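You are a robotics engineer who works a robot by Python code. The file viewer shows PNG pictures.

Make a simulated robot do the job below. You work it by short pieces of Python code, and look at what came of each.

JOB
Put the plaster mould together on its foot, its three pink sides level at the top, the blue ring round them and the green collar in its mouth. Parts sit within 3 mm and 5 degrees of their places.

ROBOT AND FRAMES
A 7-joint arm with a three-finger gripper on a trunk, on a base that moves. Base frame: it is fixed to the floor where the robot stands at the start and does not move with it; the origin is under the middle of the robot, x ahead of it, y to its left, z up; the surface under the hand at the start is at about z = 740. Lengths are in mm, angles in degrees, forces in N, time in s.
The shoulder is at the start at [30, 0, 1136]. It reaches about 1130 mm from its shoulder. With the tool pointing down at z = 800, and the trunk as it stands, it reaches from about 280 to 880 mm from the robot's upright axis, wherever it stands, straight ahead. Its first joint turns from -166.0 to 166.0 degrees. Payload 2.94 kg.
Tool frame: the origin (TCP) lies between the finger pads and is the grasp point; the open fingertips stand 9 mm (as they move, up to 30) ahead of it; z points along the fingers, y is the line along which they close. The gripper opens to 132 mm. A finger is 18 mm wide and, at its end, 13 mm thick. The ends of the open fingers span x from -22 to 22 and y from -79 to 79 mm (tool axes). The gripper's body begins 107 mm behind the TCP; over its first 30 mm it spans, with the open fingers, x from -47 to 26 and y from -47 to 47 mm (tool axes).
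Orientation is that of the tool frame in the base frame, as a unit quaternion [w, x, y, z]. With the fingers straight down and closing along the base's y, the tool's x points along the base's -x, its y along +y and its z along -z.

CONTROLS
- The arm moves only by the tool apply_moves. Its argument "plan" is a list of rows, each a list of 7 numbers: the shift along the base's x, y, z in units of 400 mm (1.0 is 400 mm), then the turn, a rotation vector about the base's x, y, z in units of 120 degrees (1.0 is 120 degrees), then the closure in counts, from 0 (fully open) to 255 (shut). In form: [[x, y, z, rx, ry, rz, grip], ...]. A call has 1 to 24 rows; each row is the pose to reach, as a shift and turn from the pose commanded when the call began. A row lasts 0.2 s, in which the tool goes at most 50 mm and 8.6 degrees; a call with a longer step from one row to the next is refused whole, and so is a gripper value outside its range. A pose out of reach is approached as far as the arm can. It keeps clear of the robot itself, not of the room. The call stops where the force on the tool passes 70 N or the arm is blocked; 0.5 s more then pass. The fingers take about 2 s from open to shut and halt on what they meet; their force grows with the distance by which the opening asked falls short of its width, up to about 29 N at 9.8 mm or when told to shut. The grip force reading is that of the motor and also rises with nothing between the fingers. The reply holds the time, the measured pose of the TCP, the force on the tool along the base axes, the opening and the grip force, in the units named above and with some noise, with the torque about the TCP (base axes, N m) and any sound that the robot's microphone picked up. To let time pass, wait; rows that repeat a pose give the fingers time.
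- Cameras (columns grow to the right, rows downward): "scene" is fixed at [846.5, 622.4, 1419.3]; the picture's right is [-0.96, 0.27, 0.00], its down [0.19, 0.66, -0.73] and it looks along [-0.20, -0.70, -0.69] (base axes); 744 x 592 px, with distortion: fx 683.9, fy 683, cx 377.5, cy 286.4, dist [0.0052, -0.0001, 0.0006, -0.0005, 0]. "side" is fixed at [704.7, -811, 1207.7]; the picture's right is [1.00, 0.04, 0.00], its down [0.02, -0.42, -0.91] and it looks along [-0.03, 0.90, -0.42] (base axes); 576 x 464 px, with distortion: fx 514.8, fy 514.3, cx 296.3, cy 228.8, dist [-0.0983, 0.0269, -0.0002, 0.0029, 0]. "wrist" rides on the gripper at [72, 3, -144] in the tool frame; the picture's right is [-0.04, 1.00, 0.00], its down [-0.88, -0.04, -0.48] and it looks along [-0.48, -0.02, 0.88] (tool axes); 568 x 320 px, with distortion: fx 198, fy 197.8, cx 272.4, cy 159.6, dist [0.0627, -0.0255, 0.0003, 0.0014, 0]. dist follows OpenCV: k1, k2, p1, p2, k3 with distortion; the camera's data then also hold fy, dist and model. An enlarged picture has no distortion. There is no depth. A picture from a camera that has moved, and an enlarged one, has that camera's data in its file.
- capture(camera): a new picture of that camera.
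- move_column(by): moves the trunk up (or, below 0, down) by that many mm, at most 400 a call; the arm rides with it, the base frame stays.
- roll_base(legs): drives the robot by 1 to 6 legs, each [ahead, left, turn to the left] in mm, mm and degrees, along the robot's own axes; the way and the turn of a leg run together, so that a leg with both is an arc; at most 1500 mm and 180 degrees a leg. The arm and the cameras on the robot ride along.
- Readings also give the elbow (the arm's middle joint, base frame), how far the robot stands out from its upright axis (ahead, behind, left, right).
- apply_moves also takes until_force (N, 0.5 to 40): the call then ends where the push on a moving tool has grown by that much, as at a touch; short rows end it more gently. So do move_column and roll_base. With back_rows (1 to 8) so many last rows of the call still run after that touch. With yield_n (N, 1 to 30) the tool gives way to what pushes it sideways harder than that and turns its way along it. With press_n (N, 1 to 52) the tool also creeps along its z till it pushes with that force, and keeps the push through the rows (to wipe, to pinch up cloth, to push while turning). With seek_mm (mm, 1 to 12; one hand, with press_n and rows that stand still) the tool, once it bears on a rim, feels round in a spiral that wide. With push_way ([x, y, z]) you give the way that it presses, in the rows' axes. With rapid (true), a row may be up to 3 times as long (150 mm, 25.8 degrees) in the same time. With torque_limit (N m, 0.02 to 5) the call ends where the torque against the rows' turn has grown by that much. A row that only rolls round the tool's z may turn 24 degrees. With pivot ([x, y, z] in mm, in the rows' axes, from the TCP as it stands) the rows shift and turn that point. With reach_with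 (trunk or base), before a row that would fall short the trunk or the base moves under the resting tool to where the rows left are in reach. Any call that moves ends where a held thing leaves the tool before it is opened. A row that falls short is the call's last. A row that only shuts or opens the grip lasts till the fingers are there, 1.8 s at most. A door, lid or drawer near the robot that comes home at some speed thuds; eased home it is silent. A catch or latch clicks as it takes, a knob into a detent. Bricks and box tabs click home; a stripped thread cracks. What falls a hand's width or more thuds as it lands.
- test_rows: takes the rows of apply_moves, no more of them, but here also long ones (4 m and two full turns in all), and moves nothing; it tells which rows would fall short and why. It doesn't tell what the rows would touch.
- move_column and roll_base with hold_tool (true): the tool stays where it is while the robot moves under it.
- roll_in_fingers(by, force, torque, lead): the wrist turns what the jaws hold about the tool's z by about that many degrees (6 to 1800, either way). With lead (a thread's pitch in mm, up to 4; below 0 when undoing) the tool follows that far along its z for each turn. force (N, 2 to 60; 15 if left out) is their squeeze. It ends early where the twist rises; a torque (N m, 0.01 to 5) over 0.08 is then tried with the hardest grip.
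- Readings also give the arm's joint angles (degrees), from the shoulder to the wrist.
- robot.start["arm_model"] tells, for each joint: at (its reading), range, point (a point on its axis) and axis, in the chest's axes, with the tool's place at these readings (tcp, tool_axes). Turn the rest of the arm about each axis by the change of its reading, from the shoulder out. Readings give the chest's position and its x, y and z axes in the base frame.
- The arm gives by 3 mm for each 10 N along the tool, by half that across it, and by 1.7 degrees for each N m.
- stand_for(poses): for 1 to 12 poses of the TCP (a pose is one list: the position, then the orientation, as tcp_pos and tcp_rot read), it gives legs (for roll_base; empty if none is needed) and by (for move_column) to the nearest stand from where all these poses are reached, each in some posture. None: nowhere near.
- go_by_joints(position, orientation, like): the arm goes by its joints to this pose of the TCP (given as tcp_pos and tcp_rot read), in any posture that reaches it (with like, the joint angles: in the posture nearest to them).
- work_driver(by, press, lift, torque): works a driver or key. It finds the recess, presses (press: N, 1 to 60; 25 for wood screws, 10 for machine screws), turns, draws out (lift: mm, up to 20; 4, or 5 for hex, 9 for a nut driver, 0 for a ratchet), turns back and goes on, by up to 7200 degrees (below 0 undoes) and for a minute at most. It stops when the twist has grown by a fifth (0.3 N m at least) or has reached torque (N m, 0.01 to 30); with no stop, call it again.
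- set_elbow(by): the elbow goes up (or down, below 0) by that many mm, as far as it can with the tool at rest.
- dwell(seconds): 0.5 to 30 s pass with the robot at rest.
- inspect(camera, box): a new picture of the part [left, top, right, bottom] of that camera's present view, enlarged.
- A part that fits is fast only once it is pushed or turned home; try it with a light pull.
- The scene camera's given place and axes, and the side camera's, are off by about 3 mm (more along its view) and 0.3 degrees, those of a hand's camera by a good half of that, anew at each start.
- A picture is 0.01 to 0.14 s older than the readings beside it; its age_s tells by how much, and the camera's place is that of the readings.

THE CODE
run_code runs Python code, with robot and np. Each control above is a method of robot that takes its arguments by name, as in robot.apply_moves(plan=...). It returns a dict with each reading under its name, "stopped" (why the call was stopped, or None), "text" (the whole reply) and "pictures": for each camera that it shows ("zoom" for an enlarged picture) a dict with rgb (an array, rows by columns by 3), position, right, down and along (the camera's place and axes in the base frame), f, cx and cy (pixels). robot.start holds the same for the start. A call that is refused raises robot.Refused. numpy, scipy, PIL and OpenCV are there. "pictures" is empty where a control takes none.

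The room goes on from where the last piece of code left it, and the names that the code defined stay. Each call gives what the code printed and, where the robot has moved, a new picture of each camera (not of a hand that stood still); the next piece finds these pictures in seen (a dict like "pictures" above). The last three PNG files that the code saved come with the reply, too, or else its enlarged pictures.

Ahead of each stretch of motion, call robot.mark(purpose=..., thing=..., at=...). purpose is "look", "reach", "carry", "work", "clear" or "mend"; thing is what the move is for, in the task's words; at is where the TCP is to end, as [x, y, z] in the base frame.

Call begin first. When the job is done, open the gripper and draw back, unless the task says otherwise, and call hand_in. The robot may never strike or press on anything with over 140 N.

Request:
begin()

```text
The code runs in /workdir/runs/start0.
clock: 0.0
tcp_pos: [486.4, -114.0, 1054.1]
tcp_rot: [-0.002, 0.0, 1.0, 0.0]
wrist_force: [-0.2, 0.4, 0.5]
ft_torque: [0.02, -0.02, 0.02]
width: 132.1
gripper_force: 0.1
joint angles: [14.2, -1.1, 23.1, 107.0, 0.0, 50.9, -14.2]
elbow: [145.7, -26.9, 1549.8]
trunk travel left (down, up): [-200.0, 340.0]
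robot x, y, heading: [1.0, -0.9, -0.0]
stands out: [545.0, 270.0, 274.0, 270.0]
chest position: [3.7, -0.0, 1134.3]
chest axes: [[1.0, 0.0, -0.0034], [0.0, 1.0, -0.0002], [0.0034, 0.0002, 1.0]]
at 0 s; pictures: scene, wrist, side
```

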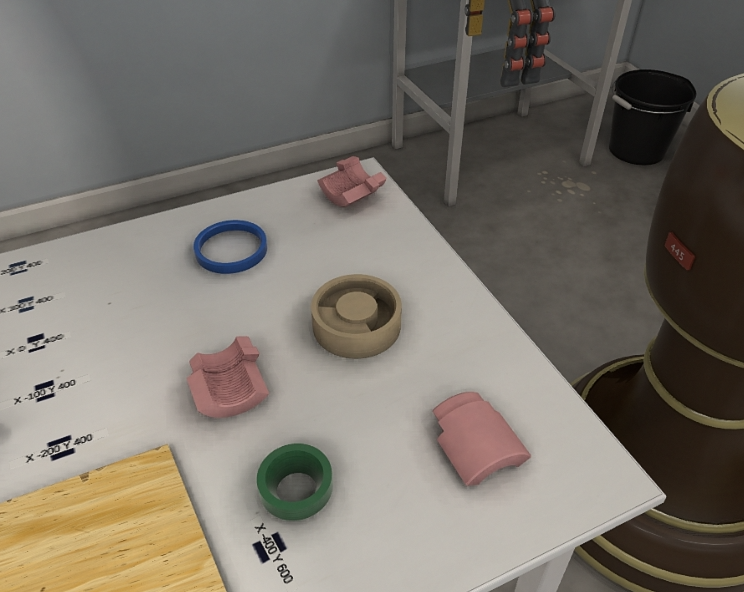

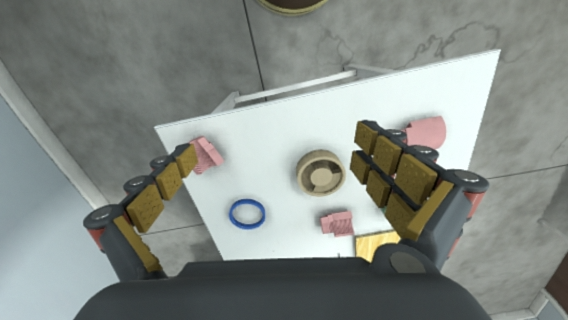

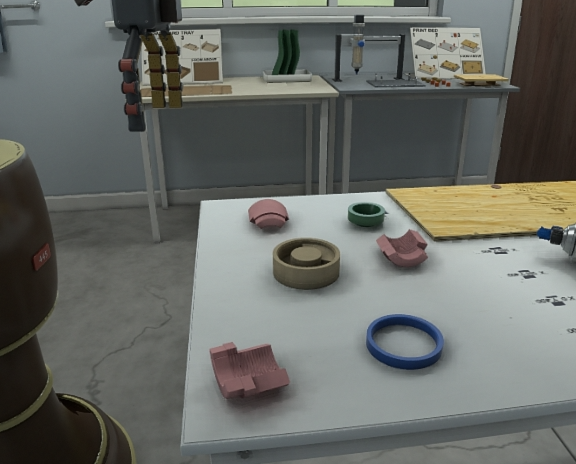

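```python
import numpy as np, cv2
from PIL import Image
print(robot.start.keys())
for k,v in robot.start['pictures'].items():
    print(k,{a:(b if a!='rgb' else b.shape) for a,b in v.items()})
print(robot.start['arm_model'])
Z={}
def zoom(cam,box,name):
    r=robot.inspect(camera=cam,box=box)
    p=r['pictures']['zoom']; Z[name]=p
    Image.fromarray(p['rgb']).save(name+'.png')
    return p
p=zoom('scene',[297,260,417,370],'s_foot')
print({a:(b if a!='rgb' else b.shape) for a,b in p.items()})
zoom('scene',[170,320,290,430],'s_A')
zoom('scene',[420,380,545,495],'s_B')
```

```text
dict_keys(['stopped', 'text', 'clock', 'tcp_pos', 'tcp_rot', 'wrist_force', 'ft_torque', 'width', 'gripper_force', 'joint angles', 'elbow', 'trunk travel left (down, up)', 'robot x, y, heading', 'stands out', 'chest position', 'chest axes', 'pictures', 'arm_model'])
scene {'position': array([ 846.5,  622.4, 1419.3]), 'right': array([-0.9628,  0.2701,  0.    ]), 'down': array([ 0.1858,  0.6621, -0.726 ]), 'along': array([-0.1961, -0.6991, -0.6876]), 'f': 683.9, 'cx': 377.5, 'cy': 286.4, 'fy': 683.0, 'dist': array([ 0.0052, -0.0001,  0.0006, -0.0005,  0.    ]), 'model': 'radial', 'age_s': 0.096, 'rgb': (592, 744, 3)}
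wrist {'position': array([ 414.7, -110.9, 1198.6]), 'right': array([ 4.190e-02,  9.992e-01, -6.000e-04]), 'down': array([ 0.8791, -0.0365,  0.4753]), 'along': array([ 0.4749, -0.0205, -0.8798]), 'f': 198.0, 'cx': 272.4, 'cy': 159.6, 'fy': 197.8, 'dist': array([ 0.0627, -0.0255,  0.0003,  0.0014,  0.    ]), 'model': 'radial', 'age_s': 0.043, 'rgb': (320, 568, 3)}
side {'position': array([ 704.7, -811. , 1207.7]), 'right': array([0.9993, 0.0364, 0.    ]), 'down': array([ 0.0155, -0.4241, -0.9055]), 'along': array([-0.033 ,  0.9049, -0.4244]), 'f': 514.8, 'cx': 296.3, 'cy': 228.8, 'fy': 514.3, 'dist': array([-0.0983,  0.0269, -0.0002,  0.0029,  0.    ]), 'model': 'radial', 'age_s': 0.105, 'rgb': (464, 576, 3)}
{'at': [14.2, -1.13, 23.08, 106.99, 0.04, 50.93, -14.22], 'range': [[-164.0, 164.0], [-84.0, 118.0], [-26.0, 95.0], [2.0, 147.0], [-164.0, 164.0], [-115.0, 115.0], [-172.0, 172.0]], 'point': [[26.7, -0.2, -176.8], [26.1, -0.2, 1.2], [21.1, 0.8, 224.7], [138.8, -29.2, 417.0], [263.9, -60.8, 366.7], [476.2, -114.3, 191.0], [476.6, -114.3, 121.0]], 'axis': [[0.0034, 0.0002, -1.0], [0.2452, 0.9695, 0.001], [0.2452, 0.9695, 0.001], [0.2452, 0.9695, 0.001], [0.7562, -0.1906, -0.626], [0.2456, 0.9694, 0.0016], [0.0057, 0.0002, -1.0]], 'slides': [False, False, False, False, False, False, False], 'tcp': [477.7, -114.3, -77.0], 'tool_axes': [[-1.0, 0.0, -0.0057], [0.0, 1.0, 0.0002], [0.0057, 0.0002, -1.0]]}
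{'position': array([ 846.5,  622.4, 1419.3]), 'right': array([-0.9628,  0.2701,  0.    ]), 'down': array([ 0.1858,  0.6621, -0.726 ]), 'along': array([-0.1961, -0.6991, -0.6876]), 'f': 3664.6, 'cx': 481.6, 'cy': 141.4, 'age_s': 0.096, 'rgb': (590, 744, 3)}
at 0 s; pictures: s_foot.png, s_A.png, s_B.png
```

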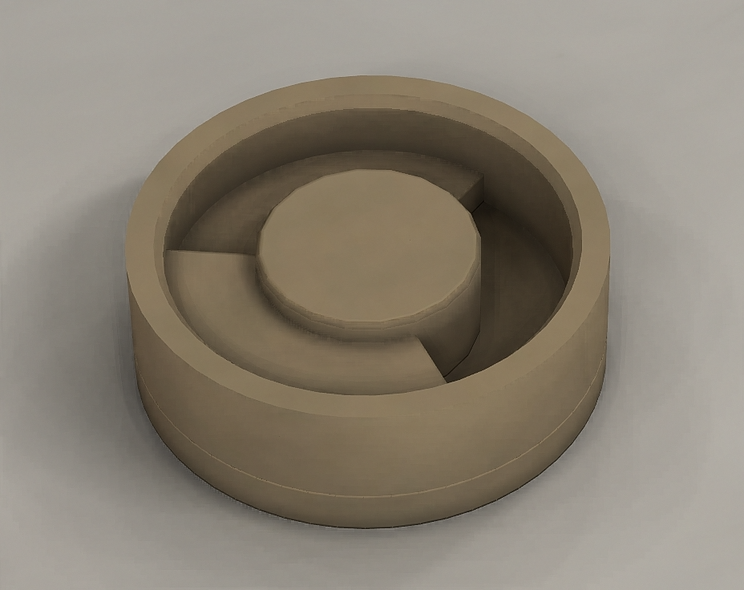

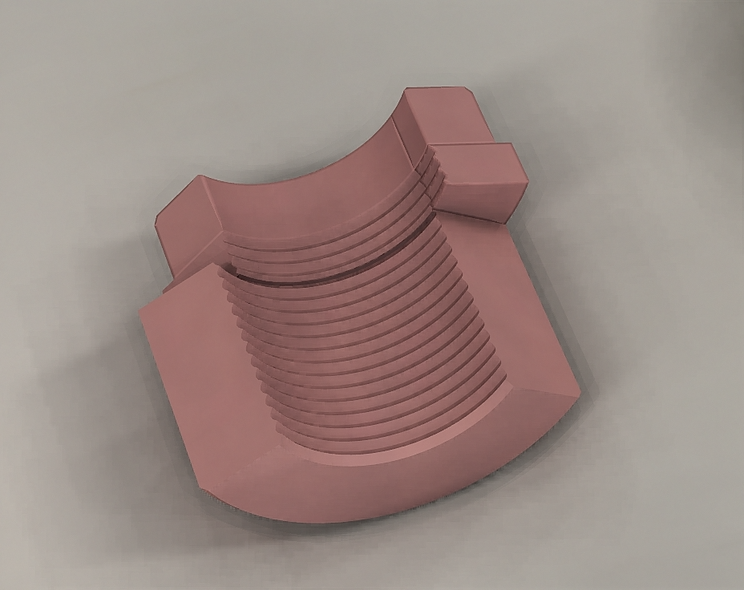

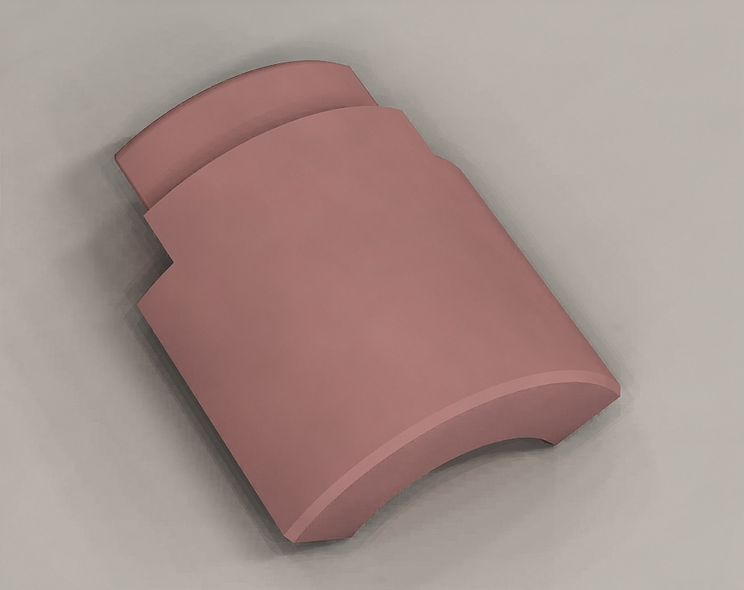

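```python
zoom('scene',[302,142,402,222],'s_C')
zoom('scene',[180,205,280,285],'s_ring')
zoom('scene',[240,435,350,525],'s_collar')
```

```text
at 0 s; pictures: s_C.png, s_ring.png, s_collar.png
```

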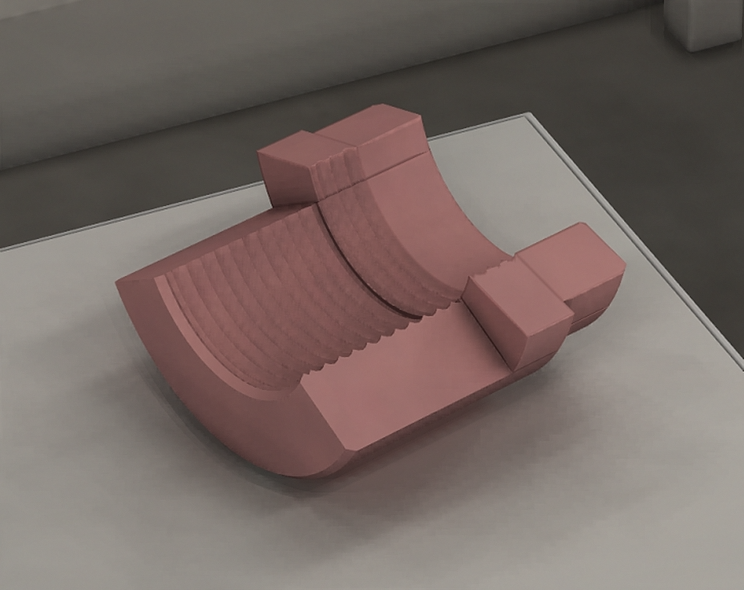

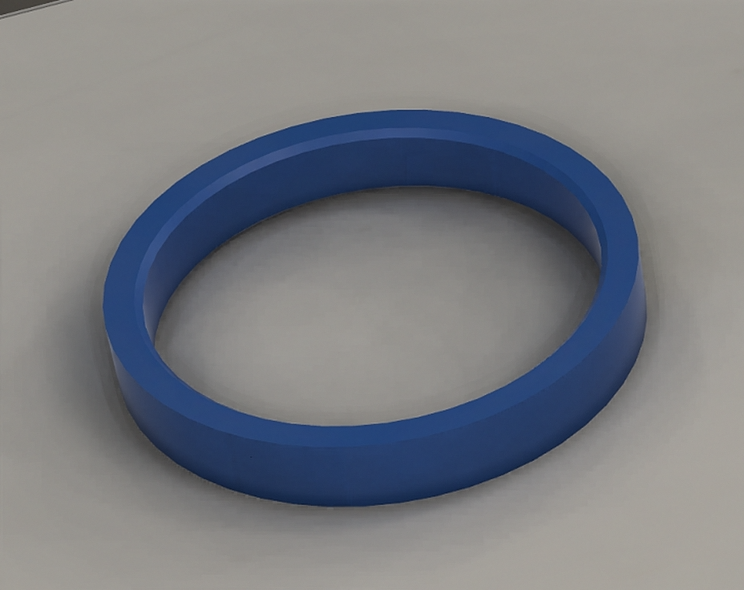

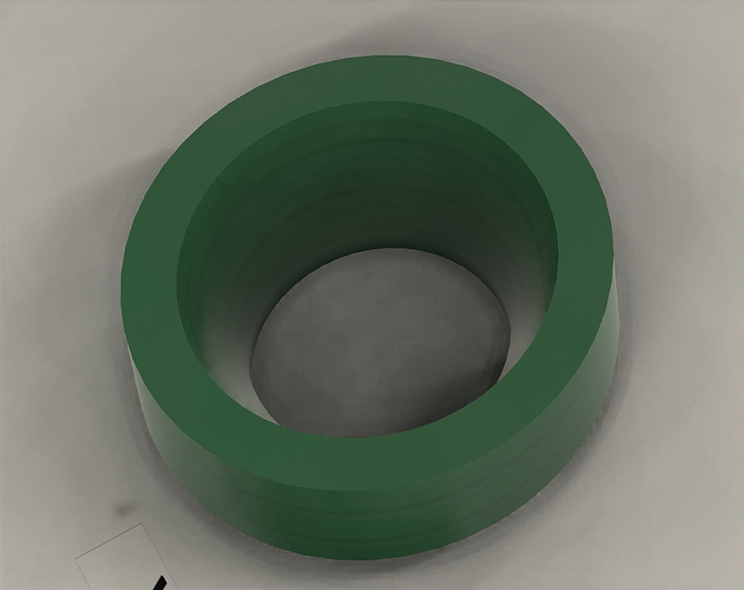

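```python
zoom('side',[200,330,300,410],'d_C')
zoom('side',[355,210,450,286],'d_A')
zoom('side',[222,178,317,254],'d_B')
```

```text
at 0 s; pictures: d_C.png, d_A.png, d_B.png
```

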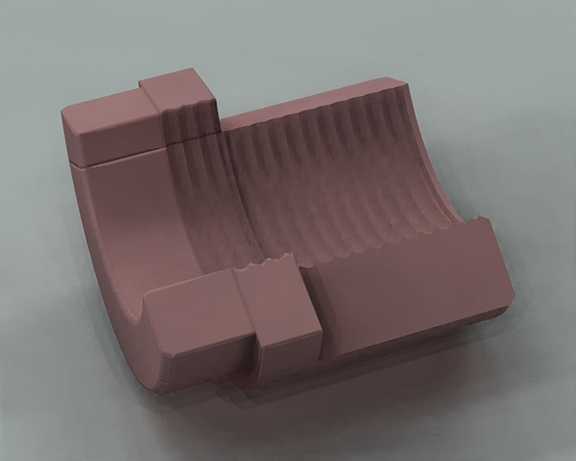

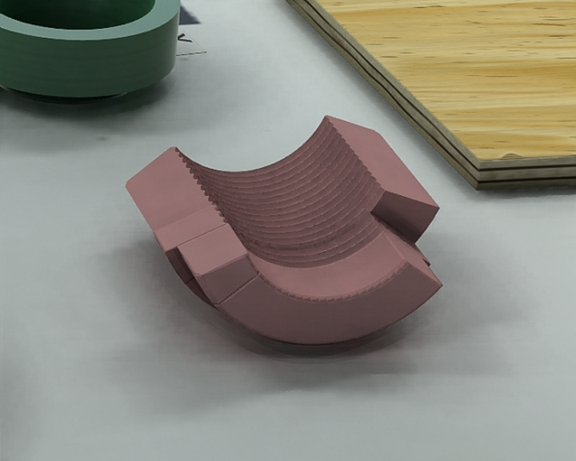

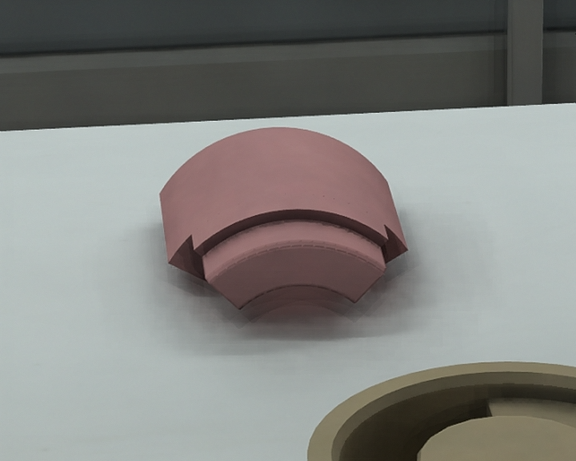

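```python
zoom('side',[259,224,354,300],'d_foot')
zoom('side',[357,303,452,379],'d_ring')
zoom('side',[320,178,415,254],'d_collar')
```

```text
at 0 s; pictures: d_foot.png, d_ring.png, d_collar.png
```

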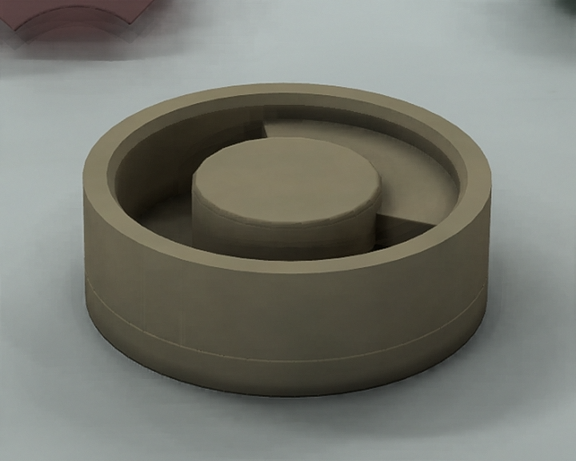

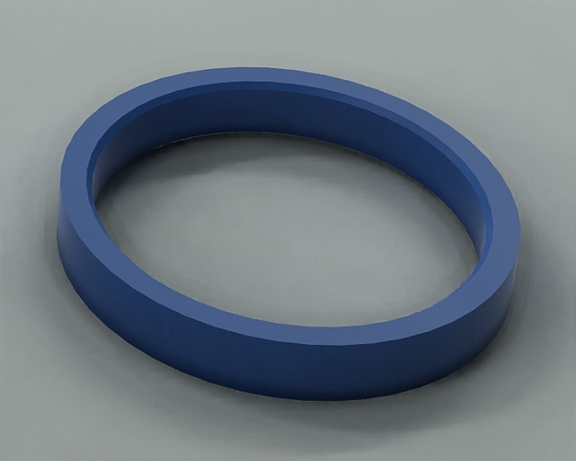

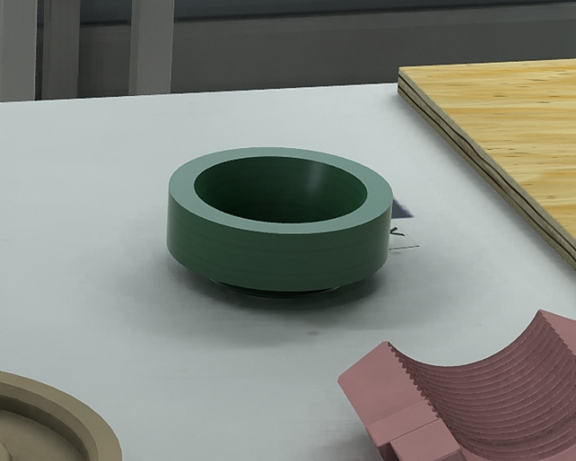

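```python
zoom('wrist',[275,140,375,205],'w_foot')
zoom('wrist',[290,195,390,255],'w_A')
zoom('wrist',[150,125,270,195],'w_C')
for k in Z: print(k,Z[k]['rgb'].shape,Z[k]['f'],Z[k]['cx'],Z[k]['cy'])
```

```text
s_foot (590, 744, 3) 3664.6 481.6 141.4
s_A (590, 744, 3) 3667.4 1162.0 -180.2
s_B (590, 744, 3) 3510.2 -166.9 -480.8
s_C (590, 744, 3) 5036.5 559.6 1065.0
s_ring (590, 744, 3) 5041.7 1458.7 600.5
s_collar (590, 744, 3) 4484.7 912.1 -974.8
d_C (461, 576, 3) 2867.7 551.3 -566.8
d_A (461, 576, 3) 3084.6 -351.9 114.0
d_B (461, 576, 3) 3108.0 450.9 307.8
d_foot (461, 576, 3) 3108.0 226.3 29.0
d_ring (461, 576, 3) 3031.4 -355.9 -438.7
d_collar (461, 576, 3) 3104.5 -142.7 308.0
w_foot (319, 568, 3) 973.5 29.4 96.1
w_A (319, 568, 3) 1061.6 -70.7 -186.0
w_C (319, 568, 3) 903.0 563.8 157.5
at 0 s; pictures: w_foot.png, w_A.png, w_C.png
```

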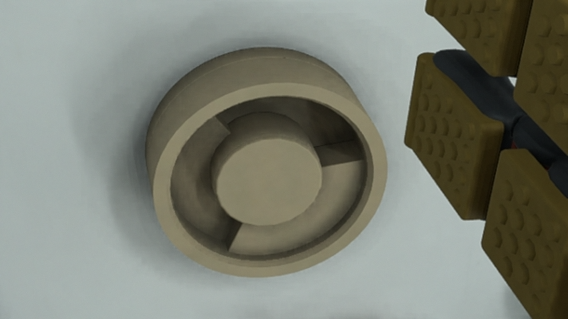

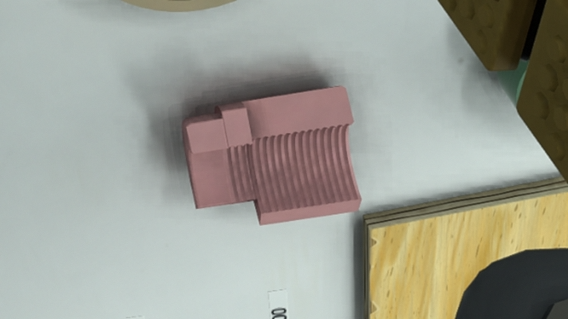

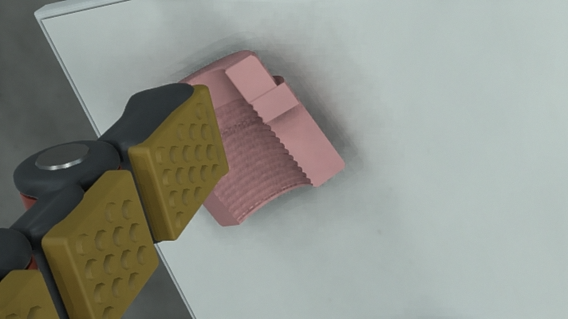

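```python
from scipy.optimize import least_squares
from scipy.spatial.transform import Rotation as Rot
from scipy import ndimage as ndi
def camR(p): 
    R=np.array([p['right'],p['down'],p['along']],float)
    U,_,Vt=np.linalg.svd(R); return U@Vt
def proj(p,X):
    X=np.atleast_2d(X).astype(float)
    c=(X-np.array(p['position']))@camR(p).T
    x=c[:,0]/c[:,2]; y=c[:,1]/c[:,2]
    if 'dist' in p and p['dist'] is not None:
        k1,k2,p1,p2,k3=p['dist']; r2=x*x+y*y; d=1+k1*r2+k2*r2*r2+k3*r2**3
        x,y=x*d+2*p1*x*y+p2*(r2+2*x*x), y*d+p1*(r2+2*y*y)+2*p2*x*y
    return np.c_[p['f']*x+p['cx'],p.get('fy',p['f'])*y+p['cy']]
def ray(p,u,v):
    if 'dist' in p and p['dist'] is not None:
        K=np.array([[p['f'],0,p['cx']],[0,p.get('fy',p['f']),p['cy']],[0,0,1]])
        x,y=cv2.undistortPoints(np.array([[[u,v]]],float),K,np.array(p['dist']))[0,0]
    else: x=(u-p['cx'])/p['f']; y=(v-p['cy'])/p['f']
    d=camR(p).T@np.array([x,y,1.]); return np.array(p['position'],float),d/np.linalg.norm(d)
def onz(p,u,v,z):
    o,d=ray(p,u,v); return o+d*(z-o[2])/d[2]
def tri(*obs):
    A=np.zeros((3,3));b=np.zeros(3);rs=[]
    for p,u,v in obs:
        o,d=ray(p,u,v);M=np.eye(3)-np.outer(d,d);A+=M;b+=M@o;rs.append((o,M))
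    X=np.linalg.solve(A,b)
    return X,[round(float(np.linalg.norm(M@(X-o))),2) for o,M in rs]
np.set_printoptions(precision=2,suppress=True,linewidth=150)
print('boss top',tri((Z['s_foot'],368,246),(Z['d_foot'],287,179),(Z['w_foot'],268,182)))
print('boss top sd',tri((Z['s_foot'],368,246),(Z['d_foot'],287,179)))
print('boss top sw',tri((Z['s_foot'],368,246),(Z['w_foot'],268,182)))
print('boss top dw',tri((Z['d_foot'],287,179),(Z['w_foot'],268,182)))
print('table corner',tri((Z['s_C'],528,113),(Z['w_C'],35,13)))
print('ring',tri((Z['s_ring'],371,278),(Z['d_ring'],290,204)))
print('collar',tri((Z['s_collar'],367,271),(Z['d_collar'],280,191)))
print('board corner',tri((Z['d_A'],478,162),(Z['w_A'],368,225)))
# C corners
print('C',tri((Z['s_C'],116,282),(Z['d_C'],516,297)))
print('C',tri((Z['s_C'],258,151),(Z['d_C'],322,331)))
print('C',tri((Z['s_C'],526,337),(Z['d_C'],193,68),(Z['w_C'],299,101)))
print('C',tri((Z['s_C'],573,312),(Z['d_C'],139,82),(Z['w_C'],284,83)))
print('A',tri((Z['s_A'],581,394),(Z['d_A'],126,185),(Z['w_A'],343,87)))
print('A',tri((Z['s_A'],139,313),(Z['d_A'],439,208),(Z['w_A'],259,224)))
print('A',tri((Z['s_A'],203,176),(Z['d_A'],406,260),(Z['w_A'],196,207)))
```

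```text
boss top (array([696.87,  -0.36, 778.52]), [3.99, 3.85, 0.35])
boss top sd (array([696.91,  -0.8 , 778.49]), [3.91, 3.91])
boss top sw (array([699.44,  -0.39, 777.02]), [1.68, 1.68])
boss top dw (array([694.04,  -1.13, 780.39]), [1.29, 1.29])
table corner (array([ 565.99, -403.03,  734.84]), [1.2, 1.2])
ring (array([ 842.9 , -205.78,  754.48]), [3.38, 3.38])
collar (array([822.89, 223.68, 771.52]), [3.62, 3.62])
board corner (array([949.73, 132.19, 751.85]), [0.47, 0.47])
C (array([ 682.83, -318.44,  764.8 ]), [3.96, 3.96])
C (array([ 643.18, -344.1 ,  776.9 ]), [4.2, 4.2])
C (array([ 603.24, -256.03,  777.04]), [4.42, 4.84, 0.96])
C (array([ 591.6 , -261.77,  777.6 ]), [3.79, 5.17, 1.81])
A (array([831.15,  97.37, 758.92]), [3.5, 3.21, 0.42])
A (array([923.42,  58.45, 771.6 ]), [3.51, 2.82, 0.93])
A (array([906.28,  21.1 , 772.39]), [3.11, 2.92, 0.69])
at 0 s; pictures: none, as the robot has not moved
```

```python
CAMOF={'s':'scene','d':'side','w':'wrist'}
def corr(p,c):
    q=dict(p); R=camR(p)@Rot.from_rotvec(np.radians(c[3:6])).as_matrix().T
    q['right'],q['down'],q['along']=R; q['position']=np.array(p['position'])+c[:3]; return q
def P(r,a,z): a=np.radians(a); return np.array([r*np.cos(a),r*np.sin(a),z])
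# shape: Ri,Ro,Rt,H,hl,a,d, Ro_top
LUG={'A':(1,-1),'B':(-1,-1),'C':(1,1)}   # (+side, -side)
def feat(n,name,s,g,t):
    Ri,Ro,Rt,H,hl,a,d,Rtop=g
    al=a+d*LUG[n][0 if s>0 else 1]
    return {'top_o':P(Rtop,s*a,H-2),'top_i':P(Ri+2,s*a,H),'st_o':P(Ro,s*a,hl),'st_i':P(Ri,s*a,hl),'lg_o':P(Ro,s*al,hl),'lg_i':P(Ri,s*al,hl),
      'sh_o':P(Ro,s*al,0),'sh_t':P(Rt,s*al,0),'bt_o':P(Rt,s*al,-t+1),'bt_i':P(Ri,s*al,-t)}[name]
obs=[('A','s_A','top_o',1,581,394),('A','s_A','top_i',1,512,385),('A','s_A','top_o',-1,200,489),('A','s_A','top_i',-1,285,443),
('A','s_A','st_o',-1,139,313),('A','s_A','st_i',-1,219,264),('A','s_A','bt_i',-1,203,176),('A','s_A','bt_o',-1,156,218),('A','s_A','bt_i',1,406,88),('A','s_A','bt_o',1,473,91),
('A','s_A','sh_o',1,512,144),('A','s_A','lg_o',1,528,181),('A','s_A','lg_i',1,446,181),('A','s_A','st_o',1,507,223),('A','s_A','st_i',1,434,210),
('A','d_A','top_o',1,126,185),('A','d_A','top_i',1,175,148),('A','d_A','top_i',-1,328,116),('A','d_A','st_o',-1,439,208),('A','d_A','st_i',-1,385,190),('A','d_A','bt_i',-1,406,260),('A','d_A','bt_o',-1,442,286),('A','d_A','bt_i',1,246,253),('A','d_A','lg_o',1,178,247),
('A','w_A','top_o',1,344,87),('A','w_A','st_o',-1,259,224),('A','w_A','bt_i',-1,196,207),('A','w_A','bt_i',1,191,153),('A','w_A','lg_o',1,246,108),('A','w_A','sh_o',1,221,112),
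# C: z towards +x(ish); y = z x x = x x -z = +y
('C','s_C','top_o',-1,116,282),('C','s_C','lg_o',-1,258,151),('C','s_C','sh_o',-1,303,131),('C','s_C','bt_i',-1,421,116),('C','s_C','bt_o',-1,378,105),('C','s_C','st_i',-1,317,203),('C','s_C','st_o',-1,272,208),
('C','s_C','lg_o',1,526,337),('C','s_C','sh_o',1,573,312),('C','s_C','bt_o',1,625,266),('C','s_C','bt_i',1,582,222),('C','s_C','st_o',1,515,372),('C','s_C','top_o',1,348,450),('C','s_C','lg_i',1,470,277),
('C','d_C','top_o',-1,516,297),('C','d_C','lg_o',-1,322,331),('C','d_C','sh_o',-1,262,347),('C','d_C','bt_i',-1,143,295),('C','d_C','bt_o',-1,166,357),('C','d_C','lg_i',-1,292,253),('C','d_C','top_i',-1,490,220),
('C','d_C','lg_o',1,193,68),('C','d_C','sh_o',1,139,82),('C','d_C','bt_o',1,64,109),('C','d_C','bt_i',1,72,135),('C','d_C','lg_i',1,216,99),('C','d_C','top_i',1,408,84),
('C','w_C','lg_o',1,299,101),('C','w_C','sh_o',1,284,83),('C','w_C','top_o',1,345,164),('C','w_C','bt_i',1,224,71),
# B: z towards +y, x up ; y = y x z = +x  -> '+' side is left in the scene picture
('B','s_B','top_o',1,284,537),('B','s_B','top_o',-1,620,387),('B','s_B','top_i',1,350,537),('B','s_B','top_i',-1,556,445),('B','s_B','st_o',1,137,304),('B','s_B','lg_o',1,174,262),('B','s_B','sh_o',1,144,215),('B','s_B','bt_o',1,114,157),('B','s_B','bt_o',-1,350,67),('B','s_B','sh_o',-1,402,110),('B','s_B','lg_o',-1,434,154),
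('B','d_B','st_o',1,408,250),('B','d_B','st_o',-1,168,263),('B','d_B','lg_o',-1,191,234),('B','d_B','sh_o',-1,195,249),('B','d_B','sh_o',1,388,238),('B','d_B','lg_o',1,384,224),('B','d_B','bt_i',-1,240,309),('B','d_B','bt_i',1,355,302),('B','d_B','top_o',-1,160,194),('B','d_B','top_o',1,388,180)]
def R0(zdir,xdir):
    z=np.array(zdir,float);z/=np.linalg.norm(z);x=np.array(xdir,float);x-=z*(x@z);x/=np.linalg.norm(x);return np.c_[x,np.cross(z,x),z]
init={'A':([880,40,785],R0([-.2,1,0],[0,0,-1])),'B':([600,200,725],R0([-.1,1,0],[0,0,1])),'C':([610,-305,785],R0([1,.5,0],[0,0,-1]))}
extra=[[('s_foot',368,246),('d_foot',287,179),('w_foot',268,182)],[('s_C',528,113),('w_C',35,13)],[('d_A',478,162),('w_A',368,225)]]
def unpack(x):
    g=x[:8];t=dict(zip('ABC',x[8:11]));poses={}
    for i,n in enumerate('ABC'):
        v=x[11+6*i:17+6*i];poses[n]=(np.array(init[n][0])+v[:3],Rot.from_rotvec(np.radians(v[3:])).as_matrix()@init[n][1])
    cams={k:x[29+6*i:35+6*i] for i,k in enumerate('sdw')}
    return g,t,poses,cams
def res(x):
    g,t,poses,cams=unpack(x);r=[]
    for n,im,name,s,u,v in obs:
        X=poses[n][0]+poses[n][1]@feat(n,name,s,g,t[n]); r+=list((proj(corr(Z[im],cams[im[0]]),X)[0]-[u,v])/2)
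    for e in extra:
        X,_=tri(*[(corr(Z[im],cams[im[0]]),u,v) for im,u,v in e])
        for im,u,v in e: r+=list((proj(corr(Z[im],cams[im[0]]),X)[0]-[u,v])/2)
    for k,sp,sr in(('s',2.5,.25),('d',2.5,.25),('w',1.4,.14)): r+=list(cams[k][:3]/sp)+list(cams[k][3:]/sr)
    return np.array(r)
x0=np.r_[27,47,41,70,15,60,10,47,20,15,25,np.zeros(36)]
sol=least_squares(res,x0,loss='soft_l1')
g,t,poses,cams=unpack(sol.x);print(g,t)
for n in 'ABC':print(n,poses[n][0],'\n',poses[n][1].round(3))
print(cams)
r=res(sol.x)*2
for i,o in enumerate(obs):
    if np.hypot(*r[2*i:2*i+2])>3.5:print(o,r[2*i:2*i+2])
```

```text
[28.97 49.43 45.17 69.33 13.27 59.9  15.89 49.28] {'A': np.float64(19.749661410612347), 'B': np.float64(20.831903107704218), 'C': np.float64(19.83583654877865)}
A [880.68  35.15 789.59] 
 [[ 0.15 -0.97 -0.17]
 [ 0.03 -0.16  0.99]
 [-0.99 -0.15  0.  ]]
B [616.25 188.93 726.13] 
 [[-0.    0.98 -0.18]
 [-0.02  0.18  0.98]
 [ 1.    0.    0.02]]
C [ 611.55 -306.    789.17] 
 [[-0.02 -0.42  0.91]
 [-0.01  0.91  0.42]
 [-1.    0.   -0.02]]
{'s': array([-0.01,  0.67, -0.35, -0.05,  0.13, -0.14]), 'd': array([ 4.84,  1.55, -1.43, -0.04, -0.06,  0.07]), 'w': array([-0.8 , -0.69,  0.53,  0.  , -0.05, -0.16])}
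('A', 's_A', 'top_i', 1, 512, 385) [4.8  1.81]
('A', 's_A', 'top_i', -1, 285, 443) [-8.51  4.03]
('A', 's_A', 'st_o', -1, 139, 313) [ 0.33 -3.82]
('A', 's_A', 'st_i', -1, 219, 264) [-2.09 -4.09]
('A', 's_A', 'bt_o', -1, 156, 218) [-0.01  5.11]
('A', 's_A', 'lg_i', 1, 446, 181) [1.02 4.15]
('A', 'd_A', 'top_i', 1, 175, 148) [-5.45 -0.27]
('A', 'd_A', 'lg_o', 1, 178, 247) [-24.86 -17.13]
('C', 's_C', 'top_o', -1, 116, 282) [-28.93  16.58]
('C', 's_C', 'top_o', 1, 348, 450) [-24.29  20.01]
('C', 'd_C', 'top_o', -1, 516, 297) [29.77 -0.04]
('C', 'd_C', 'top_i', -1, 490, 220) [37.45 -2.62]
('C', 'd_C', 'bt_i', 1, 72, 135) [3.72 0.21]
('C', 'd_C', 'top_i', 1, 408, 84) [34.66 -5.15]
('C', 'w_C', 'top_o', 1, 345, 164) [8.65 9.12]
('B', 's_B', 'top_o', 1, 284, 537) [-14.98 -39.75]
('B', 's_B', 'top_o', -1, 620, 387) [-20.48 -38.73]
('B', 's_B', 'top_i', 1, 350, 537) [-16.73 -37.29]
('B', 's_B', 'top_i', -1, 556, 445) [-16.4 -39. ]
('B', 's_B', 'st_o', 1, 137, 304) [5.57 2.96]
('B', 's_B', 'lg_o', 1, 174, 262) [4.18 2.45]
('B', 's_B', 'sh_o', 1, 144, 215) [4.45 5.61]
('B', 's_B', 'bt_o', 1, 114, 157) [1.83 3.55]
('B', 's_B', 'sh_o', -1, 402, 110) [4.51 3.33]
('B', 's_B', 'lg_o', -1, 434, 154) [4.27 0.78]
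('B', 'd_B', 'top_o', -1, 160, 194) [0.55 5.83]
('B', 'd_B', 'top_o', 1, 388, 180) [0.56 6.55]
at 0 s; pictures: none, as the robot has not moved
```

```python
obs=[o for o in obs if not(o[:4]==('A','d_A','lg_o',1))]
def unpack(x):
    G={};t={};poses={}
    for i,n in enumerate('ABC'):
        v=x[11+6*i:17+6*i];poses[n]=(np.array(init[n][0])+v[:3],Rot.from_rotvec(np.radians(v[3:])).as_matrix()@init[n][1])
        g=x[:8].copy(); g[3]+=x[47+i]; g[4]+=x[50+i]; G[n]=g; t[n]=x[8+i]
    cams={k:x[29+6*i:35+6*i] for i,k in enumerate('sdw')}
    return G,t,poses,cams
def res(x):
    G,t,poses,cams=unpack(x);r=[]
    for n,im,name,s,u,v in obs:
        X=poses[n][0]+poses[n][1]@feat(n,name,s,G[n],t[n]); r+=list((proj(corr(Z[im],cams[im[0]]),X)[0]-[u,v])/2)
    for e in extra:
        X,_=tri(*[(corr(Z[im],cams[im[0]]),u,v) for im,u,v in e])
        for im,u,v in e: r+=list((proj(corr(Z[im],cams[im[0]]),X)[0]-[u,v])/2)
    for k,sp,sr in(('s',2.5,.25),('d',2.5,.25),('w',1.4,.14)): r+=list(cams[k][:3]/sp)+list(cams[k][3:]/sr)
    r+=[x[47],x[50]]
    return np.array(r)
sol=least_squares(res,np.r_[sol.x[:47],np.zeros(6)],loss='soft_l1')
G,t,poses,cams=unpack(sol.x);print(G,t)
for n in 'ABC':print(n,poses[n][0],'\n',poses[n][1].round(3))
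print(cams)
r=res(sol.x)*2
for i,o in enumerate(obs):
    if np.hypot(*r[2*i:2*i+2])>3.5:print(o,r[2*i:2*i+2])
def arc(r,a0,a1,z,n=30): return np.array([P(r,a,z) for a in np.linspace(a0,a1,n)])
def wires(n,g,t):
    Ri,Ro,Rt,H,hl,a,d,Rtop=g; ap=a+d*LUG[n][0]; am=-(a+d*LUG[n][1]); W=[]
    W+=[arc(Rtop,-a,a,H-2),arc(Ri+2,-a,a,H),arc(Ro,am,ap,0),arc(Rt,am,ap,0),arc(Rt,am,ap,-t+1),arc(Ri,am,ap,-t)]
    for s,al in((1,ap),(-1,am)):
        W.append(np.array([P(Ri,s*a,hl),P(Ri,s*a,H-2),P(Ri+2,s*a,H),P(Rtop-2,s*a,H),P(Rtop,s*a,H-2),P(Ro,s*a,hl),P(Ri,s*a,hl),P(Ri,al,hl),P(Ro,al,hl),P(Ro,s*a,hl)]))
        W.append(np.array([P(Ro,al,hl),P(Ro,al,0),P(Rt,al,0),P(Rt,al,-t),P(Ri,al,-t),P(Ri,al,hl)]))
    return W
def overlay(p,Ws,name,col=(0,255,255),scale=1):
    im=np.ascontiguousarray(cv2.resize(p['rgb'],None,fx=scale,fy=scale,interpolation=cv2.INTER_CUBIC))
    for w in Ws:
        uv=(proj(p,w)+.5)*scale-.5; cv2.polylines(im,[np.round(uv*16).astype(np.int32)],False,col,1,cv2.LINE_AA,4)
    if name: Image.fromarray(im).save(name+'.png')
    return im
def xf(pose,Ws): return [pose[0]+w@pose[1].T for w in Ws]
for n in 'ABC': overlay(corr(Z['s_'+n],cams['s']),xf(poses[n],wires(n,G[n],t[n])),'o'+n)
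```

```text
{'A': array([29.  , 49.54, 45.21, 69.08, 13.11, 59.64, 15.87, 49.52]), 'B': array([29.  , 49.54, 45.21, 80.16, 13.8 , 59.64, 15.87, 49.52]), 'C': array([29.  , 49.54, 45.21, 60.68, 13.28, 59.64, 15.87, 49.52])} {'A': np.float64(20.072829225755218), 'B': np.float64(19.35967255953377), 'C': np.float64(20.142394340555917)}
A [881.03  34.48 789.34] 
 [[ 0.15 -0.97 -0.16]
 [ 0.02 -0.16  0.99]
 [-0.99 -0.15 -0.  ]]
B [617.03 186.42 725.62] 
 [[-0.    0.99 -0.17]
 [ 0.    0.17  0.99]
 [ 1.    0.   -0.01]]
C [ 611.74 -306.24  789.57] 
 [[ 0.   -0.42  0.91]
 [ 0.    0.91  0.42]
 [-1.    0.    0.  ]]
{'s': array([-0.57,  1.  ,  0.5 , -0.06,  0.04, -0.15]), 'd': array([ 5.3 ,  1.72, -1.54, -0.08,  0.05,  0.01]), 'w': array([-0.58, -0.86,  0.26, -0.02, -0.04, -0.22])}
('A', 's_A', 'top_o', 1, 581, 394) [-0.35 -3.7 ]
('A', 's_A', 'top_i', 1, 512, 385) [3.96 1.49]
('A', 's_A', 'top_i', -1, 285, 443) [-8.58  4.17]
('A', 's_A', 'st_i', -1, 219, 264) [-1.61 -3.59]
('A', 's_A', 'bt_o', -1, 156, 218) [1.34 4.93]
('A', 's_A', 'lg_i', 1, 446, 181) [0.8  4.24]
('A', 'd_A', 'top_i', 1, 175, 148) [-5.1  -0.88]
('C', 's_C', 'top_o', 1, 348, 450) [4.87 1.25]
('C', 'd_C', 'top_o', -1, 516, 297) [-3.66  4.53]
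at 0 s; pictures: oA.png, oB.png, oC.png
```

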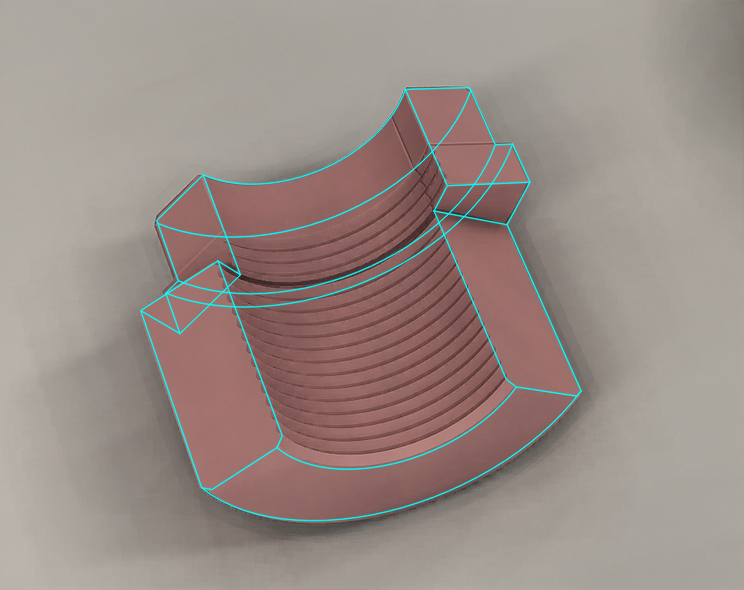

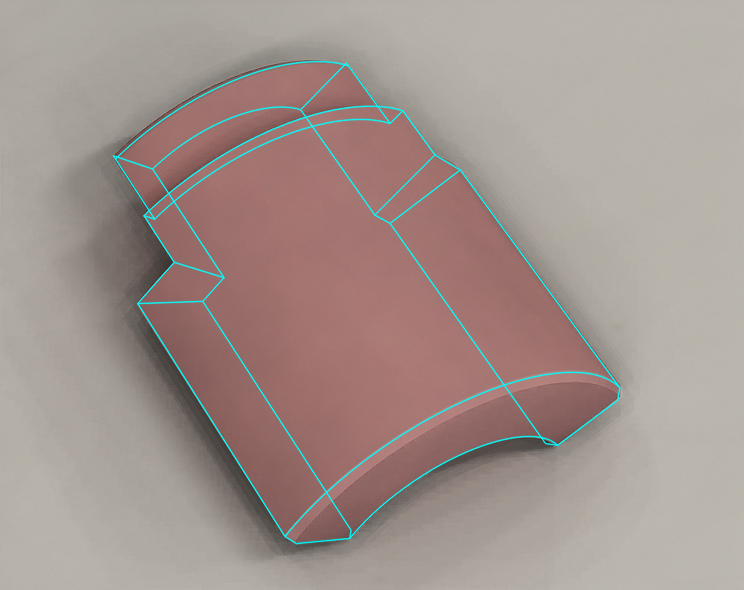

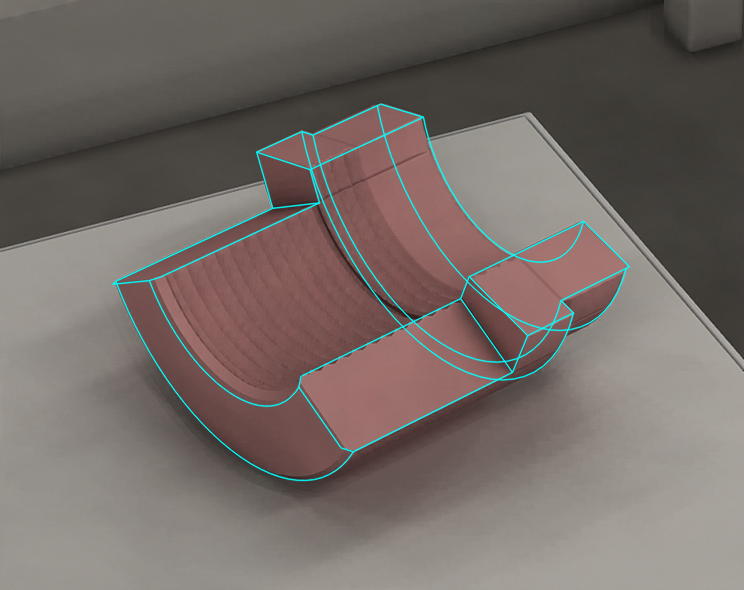

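```python
C={k:corr(Z[k],cams[k[0]]) for k in Z}
def gray(p): return ndi.gaussian_filter(p['rgb'].astype(float),(1,1,0))
def edge_pts(p,W,win=6,thr=1.2):
    # W: polyline in 3D; gives the image points of the strongest edge across it, and normals
    if '_g' not in p: p['_g']=gray(p)
    uv=proj(p,W);tg=np.gradient(uv,axis=0);tg/=np.linalg.norm(tg,axis=1)[:,None]+1e-9;nr=np.c_[-tg[:,1],tg[:,0]]
    s=np.arange(-win,win+.01,.25);pts=uv[:,None]+s[None,:,None]*nr[:,None]
    v=np.stack([ndi.map_coordinates(p['_g'][...,c],[pts[...,1],pts[...,0]],order=1,mode='nearest') for c in range(3)],-1)
    gr=np.linalg.norm(np.gradient(v,.25,axis=1),axis=2);gr=ndi.gaussian_filter1d(gr,1.5,axis=1);k=gr.argmax(1);m=gr.max(1)
    h,w=p['rgb'].shape[:2]
    ok=(m>thr)&(k>0)&(k<len(s)-1)&(uv[:,0]>3)&(uv[:,0]<w-4)&(uv[:,1]>3)&(uv[:,1]<h-4)
    return uv+s[k][:,None]*nr,nr,ok
def fit_edges(model,x0,wins=(10,6,4,3),prior=None):
    x=np.array(x0,float)
    for win in wins:
        E=[edge_pts(p,W,win) for p,W in model(x)]
        def f(x):
            r=[((proj(p,W)-e)*n).sum(1)[ok] for (p,W),(e,n,ok) in zip(model(x),E)]
            if prior: r.append(prior(x))
            return np.concatenate(r)
        s=least_squares(f,x,loss='cauchy',f_scale=1.0);x=s.x
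    print('n',len(s.fun),'med',np.median(abs(s.fun)).round(2))
    return x
def circ(c,r,z,a0=0,a1=360,n=60): return arc(r,a0,a1,z,n)+[c[0],c[1],0]
def az(p,c): d=np.array(p['position'])[:2]-np.array(c[:2]); return np.degrees(np.arctan2(d[1],d[0]))
print(tri((C['s_foot'],368,246),(C['d_foot'],287,179),(C['w_foot'],268,182)))
for uv in [(126,245),(610,245),(368,75),(368,417),(153,245),(582,245),(165,250),(258,245),(478,245)]:
    X=onz(C['s_foot'],*uv,779); print(uv,X,np.hypot(X[0]-699,X[1]))
def mfoot(x):
    c=x[:2];Ro,Rc,Rw,zt,zb,zc,Rb,zbt=x[2:];M=[]
    for k in('s_foot','d_foot','w_foot'):
        p=C[k];a=az(p,c)
        M+=[(p,circ(c,Ro,zt)),(p,circ(c,Rc,zt)),(p,circ(c,Ro,zb,a-65,a+65,30)),(p,circ(c,Rw,zc,a+110,a+250,30)),(p,circ(c,Rb,zbt,a+110,a+250,20))]
    return M
xf_=fit_edges(mfoot,[699,0,60,53,51,779,740,776,27,778]);print(xf_)
for k in('s_foot','d_foot','w_foot'): overlay(C[k],[W for p,W in mfoot(xf_) if p is C[k]],'o_'+k)
```

```text
(array([697.75,  -1.75, 777.71]), [0.02, 0.06, 0.06])
(126, 245) [755.55 -17.11 779.  ] 59.07940686422439
(610, 245) [640.42  15.46 779.  ] 60.58862664038375
(368, 75) [682.33 -61.23 779.  ] 63.46231744089857
(368, 417) [712.37  54.71 779.  ] 56.31625759702954
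(153, 245) [749.13 -15.29 779.  ] 52.40649720614403
(582, 245) [647.08  13.58 779.  ] 53.66749806745264
(165, 250) [746.64 -12.77 779.  ] 49.32507062269938
(258, 245) [724.15  -8.23 779.  ] 26.461650751589776
(478, 245) [671.82   6.58 779.  ] 27.966265367174906
n 577 med 0.25
[697.74  -2.01  59.83  52.81  50.9  780.28 740.19 777.    26.99 778.04]
at 0 s; pictures: o_s_foot.png, o_d_foot.png, o_w_foot.png
```

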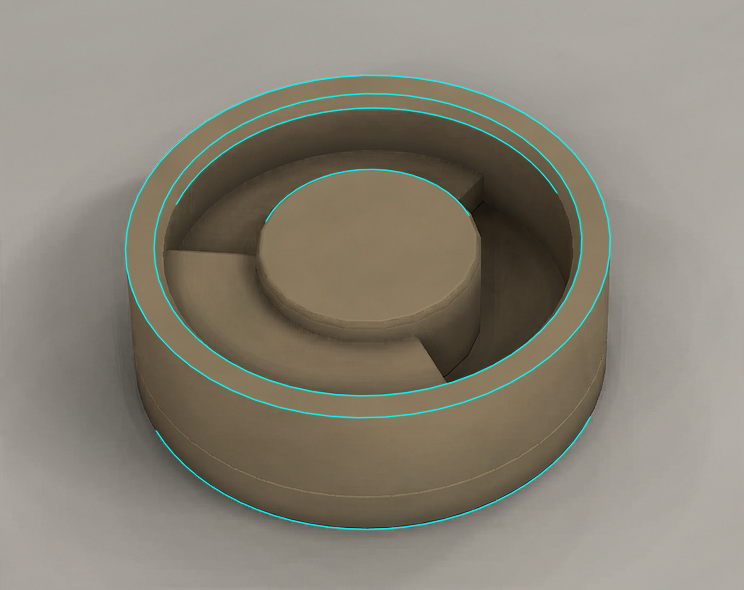

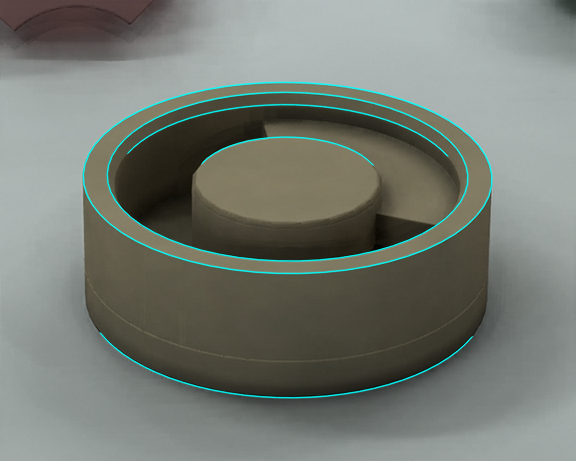

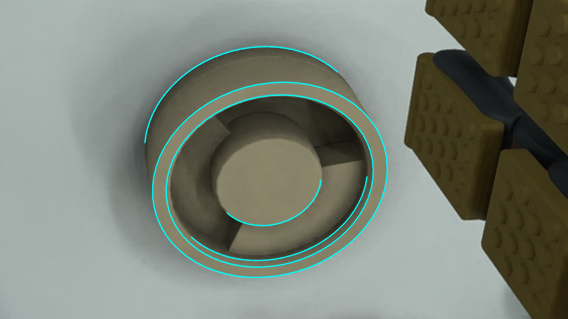

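```python
FC=xf_[:2].copy()
def oncyl(p,u,v,r,far=True,c=None):
    c=FC if c is None else c
    o,d=ray(p,u,v);oo=o[:2]-c;a=d[:2]@d[:2];b=oo@d[:2];cc=oo@oo-r*r
    tt=(-b+(1 if far else -1)*np.sqrt(b*b-a*cc))/a;X=o+tt*d
    return round(np.degrees(np.arctan2(X[1]-c[1],X[0]-c[0])),1),round(X[2],1)
def pol(X): return round(np.hypot(*(X[:2]-FC)),1),round(np.degrees(np.arctan2(X[1]-FC[1],X[0]-FC[0])),1),round(X[2],1)
print('mid floor',oncyl(C['s_foot'],370,150,50.9),oncyl(C['s_foot'],483,177,50.9),'deep',oncyl(C['s_foot'],483,201,50.9),oncyl(C['s_foot'],530,228,50.9))
print('high',oncyl(C['d_foot'],264,123,50.9),oncyl(C['d_foot'],380,146,50.9),oncyl(C['d_foot'],436,224,50.9))
print('w',oncyl(C['w_foot'],229,250,50.9),oncyl(C['w_foot'],362,160,50.9))
for k,uvs,z in(('s_foot',[(170,251),(254,255),(419,338),(445,381)],768.5),('w_foot',[(229,250),(241,224),(362,160),(324,166)],768.5),('d_foot',[(379,215),(436,224),(264,123),(267,136)],768.5),('w_foot',[(217,117),(230,133)],758.7),('s_foot',[(483,177),(460,199)],758.7)):
    print(k,[pol(onz(C[k],*uv,z)) for uv in uvs])
def mring(x):
    c=x[:2];Ro,Rc,Rw,zt,zb,zc=x[2:];M=[]
    for k in('s_ring','d_ring'):
        p=C[k];a=az(p,c)
        M+=[(p,circ(c,Ro,zt)),(p,circ(c,Rc,zt)),(p,circ(c,Ro,zb,a-65,a+65,30)),(p,circ(c,Rw,zc,a+120,a+240,30)),(p,circ(c,Rw,zb+1,a+130,a+230,20))]
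    return M
X,_=tri((C['s_ring'],371,278),(C['d_ring'],290,204));print(X)
xr=fit_edges(mring,[X[0],X[1],55,48,46.5,754,740,752],wins=(14,8,5,3));print('ring',xr)
def mcol(x):
    c=x[:2];Ro,Ri,zt,zb,Rb,z0=x[2:];M=[]
    for k in('s_collar','d_collar'):
        p=C[k];a=az(p,c)
        M+=[(p,circ(c,Ro,zt)),(p,circ(c,Ri,zt)),(p,circ(c,Ro,zb,a-65,a+65,30))]
    p=C['s_collar'];a=az(p,c);M+=[(p,circ(c,Rb,z0,a+100,a+260,30))]
    return M
X,_=tri((C['s_collar'],367,271),(C['d_collar'],280,191));print(X)
xc=fit_edges(mcol,[X[0],X[1],41,32,X[2],750,23,740],wins=(18,10,5,3),prior=lambda x:np.array([(x[7]-740.2)*3]));print('collar',xc)
overlay(C['s_ring'],[W for p,W in mring(xr) if p is C['s_ring']],'o1')
overlay(C['s_collar'],[W for p,W in mcol(xc) if p is C['s_collar']],'o2')
overlay(C['d_collar'],[W for p,W in mcol(xc) if p is C['d_collar']]+[circ(xc,28,740.2)],'o3')
S0=corr(robot.start['pictures']['scene'],cams['s']);D0=corr(robot.start['pictures']['side'],cams['d'])
print('table corners',onz(C['s_C'],528,113,740),onz(S0,665,496,740),onz(D0,201,200,740),onz(D0,181,446,740),onz(S0,400,592,740),onz(S0,0,247,740))
print('board',onz(S0,169,446,752),onz(S0,226,590,752))
```

```text
mid floor (np.float64(-104.8), np.float64(761.9)) (np.float64(-139.9), np.float64(760.6)) deep (np.float64(-139.9), np.float64(751.9)) (np.float64(-158.9), np.float64(753.4))
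high (np.float64(99.0), np.float64(770.7)) (np.float64(56.8), np.float64(767.3)) (np.float64(27.7), np.float64(750.7))
w (np.float64(-18.4), np.float64(770.7)) (np.float64(96.0), np.float64(768.3))
s_foot [(np.float64(50.5), np.float64(-24.0), np.float64(768.5)), (np.float64(29.4), np.float64(-27.1), np.float64(768.5)), (np.float64(26.3), np.float64(103.5), np.float64(768.5)), (np.float64(41.9), np.float64(101.6), np.float64(768.5))]
w_foot [(np.float64(52.4), np.float64(-17.4), np.float64(768.5)), (np.float64(34.2), np.float64(-17.1), np.float64(768.5)), (np.float64(50.9), np.float64(96.1), np.float64(768.5)), (np.float64(31.3), np.float64(94.7), np.float64(768.5))]
d_foot [(np.float64(27.5), np.float64(-8.1), np.float64(768.5)), (np.float64(44.6), np.float64(-11.3), np.float64(768.5)), (np.float64(55.2), np.float64(98.4), np.float64(768.5)), (np.float64(46.3), np.float64(98.6), np.float64(768.5))]
w_foot [(np.float64(37.7), np.float64(-140.2), np.float64(758.7)), (np.float64(25.4), np.float64(-138.3), np.float64(758.7))]
s_foot [(np.float64(52.5), np.float64(-138.7), np.float64(758.7)), (np.float64(42.4), np.float64(-138.0), np.float64(758.7))]
[ 843.21 -208.18  754.49]
n 387 med 0.24
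ring [ 842.61 -207.75   54.33   48.02   46.99  756.44  740.5   754.53]
[823.95 222.01 769.75]
n 325 med 0.26
collar [824.03 221.44  39.98  30.96 770.96 748.91  22.05 739.74]
table corners [ 564.16 -398.55  740.  ] [438.3  337.52 740.  ] [435.59 337.82 740.  ] [ 563.22 -402.95  740.  ] [747.37 357.81 740.  ] [1183.84 -312.    740.  ]
board [953.57 133.67 752.  ] [910.16 314.75 752.  ]
at 0 s; pictures: o1.png, o2.png, o3.png
```

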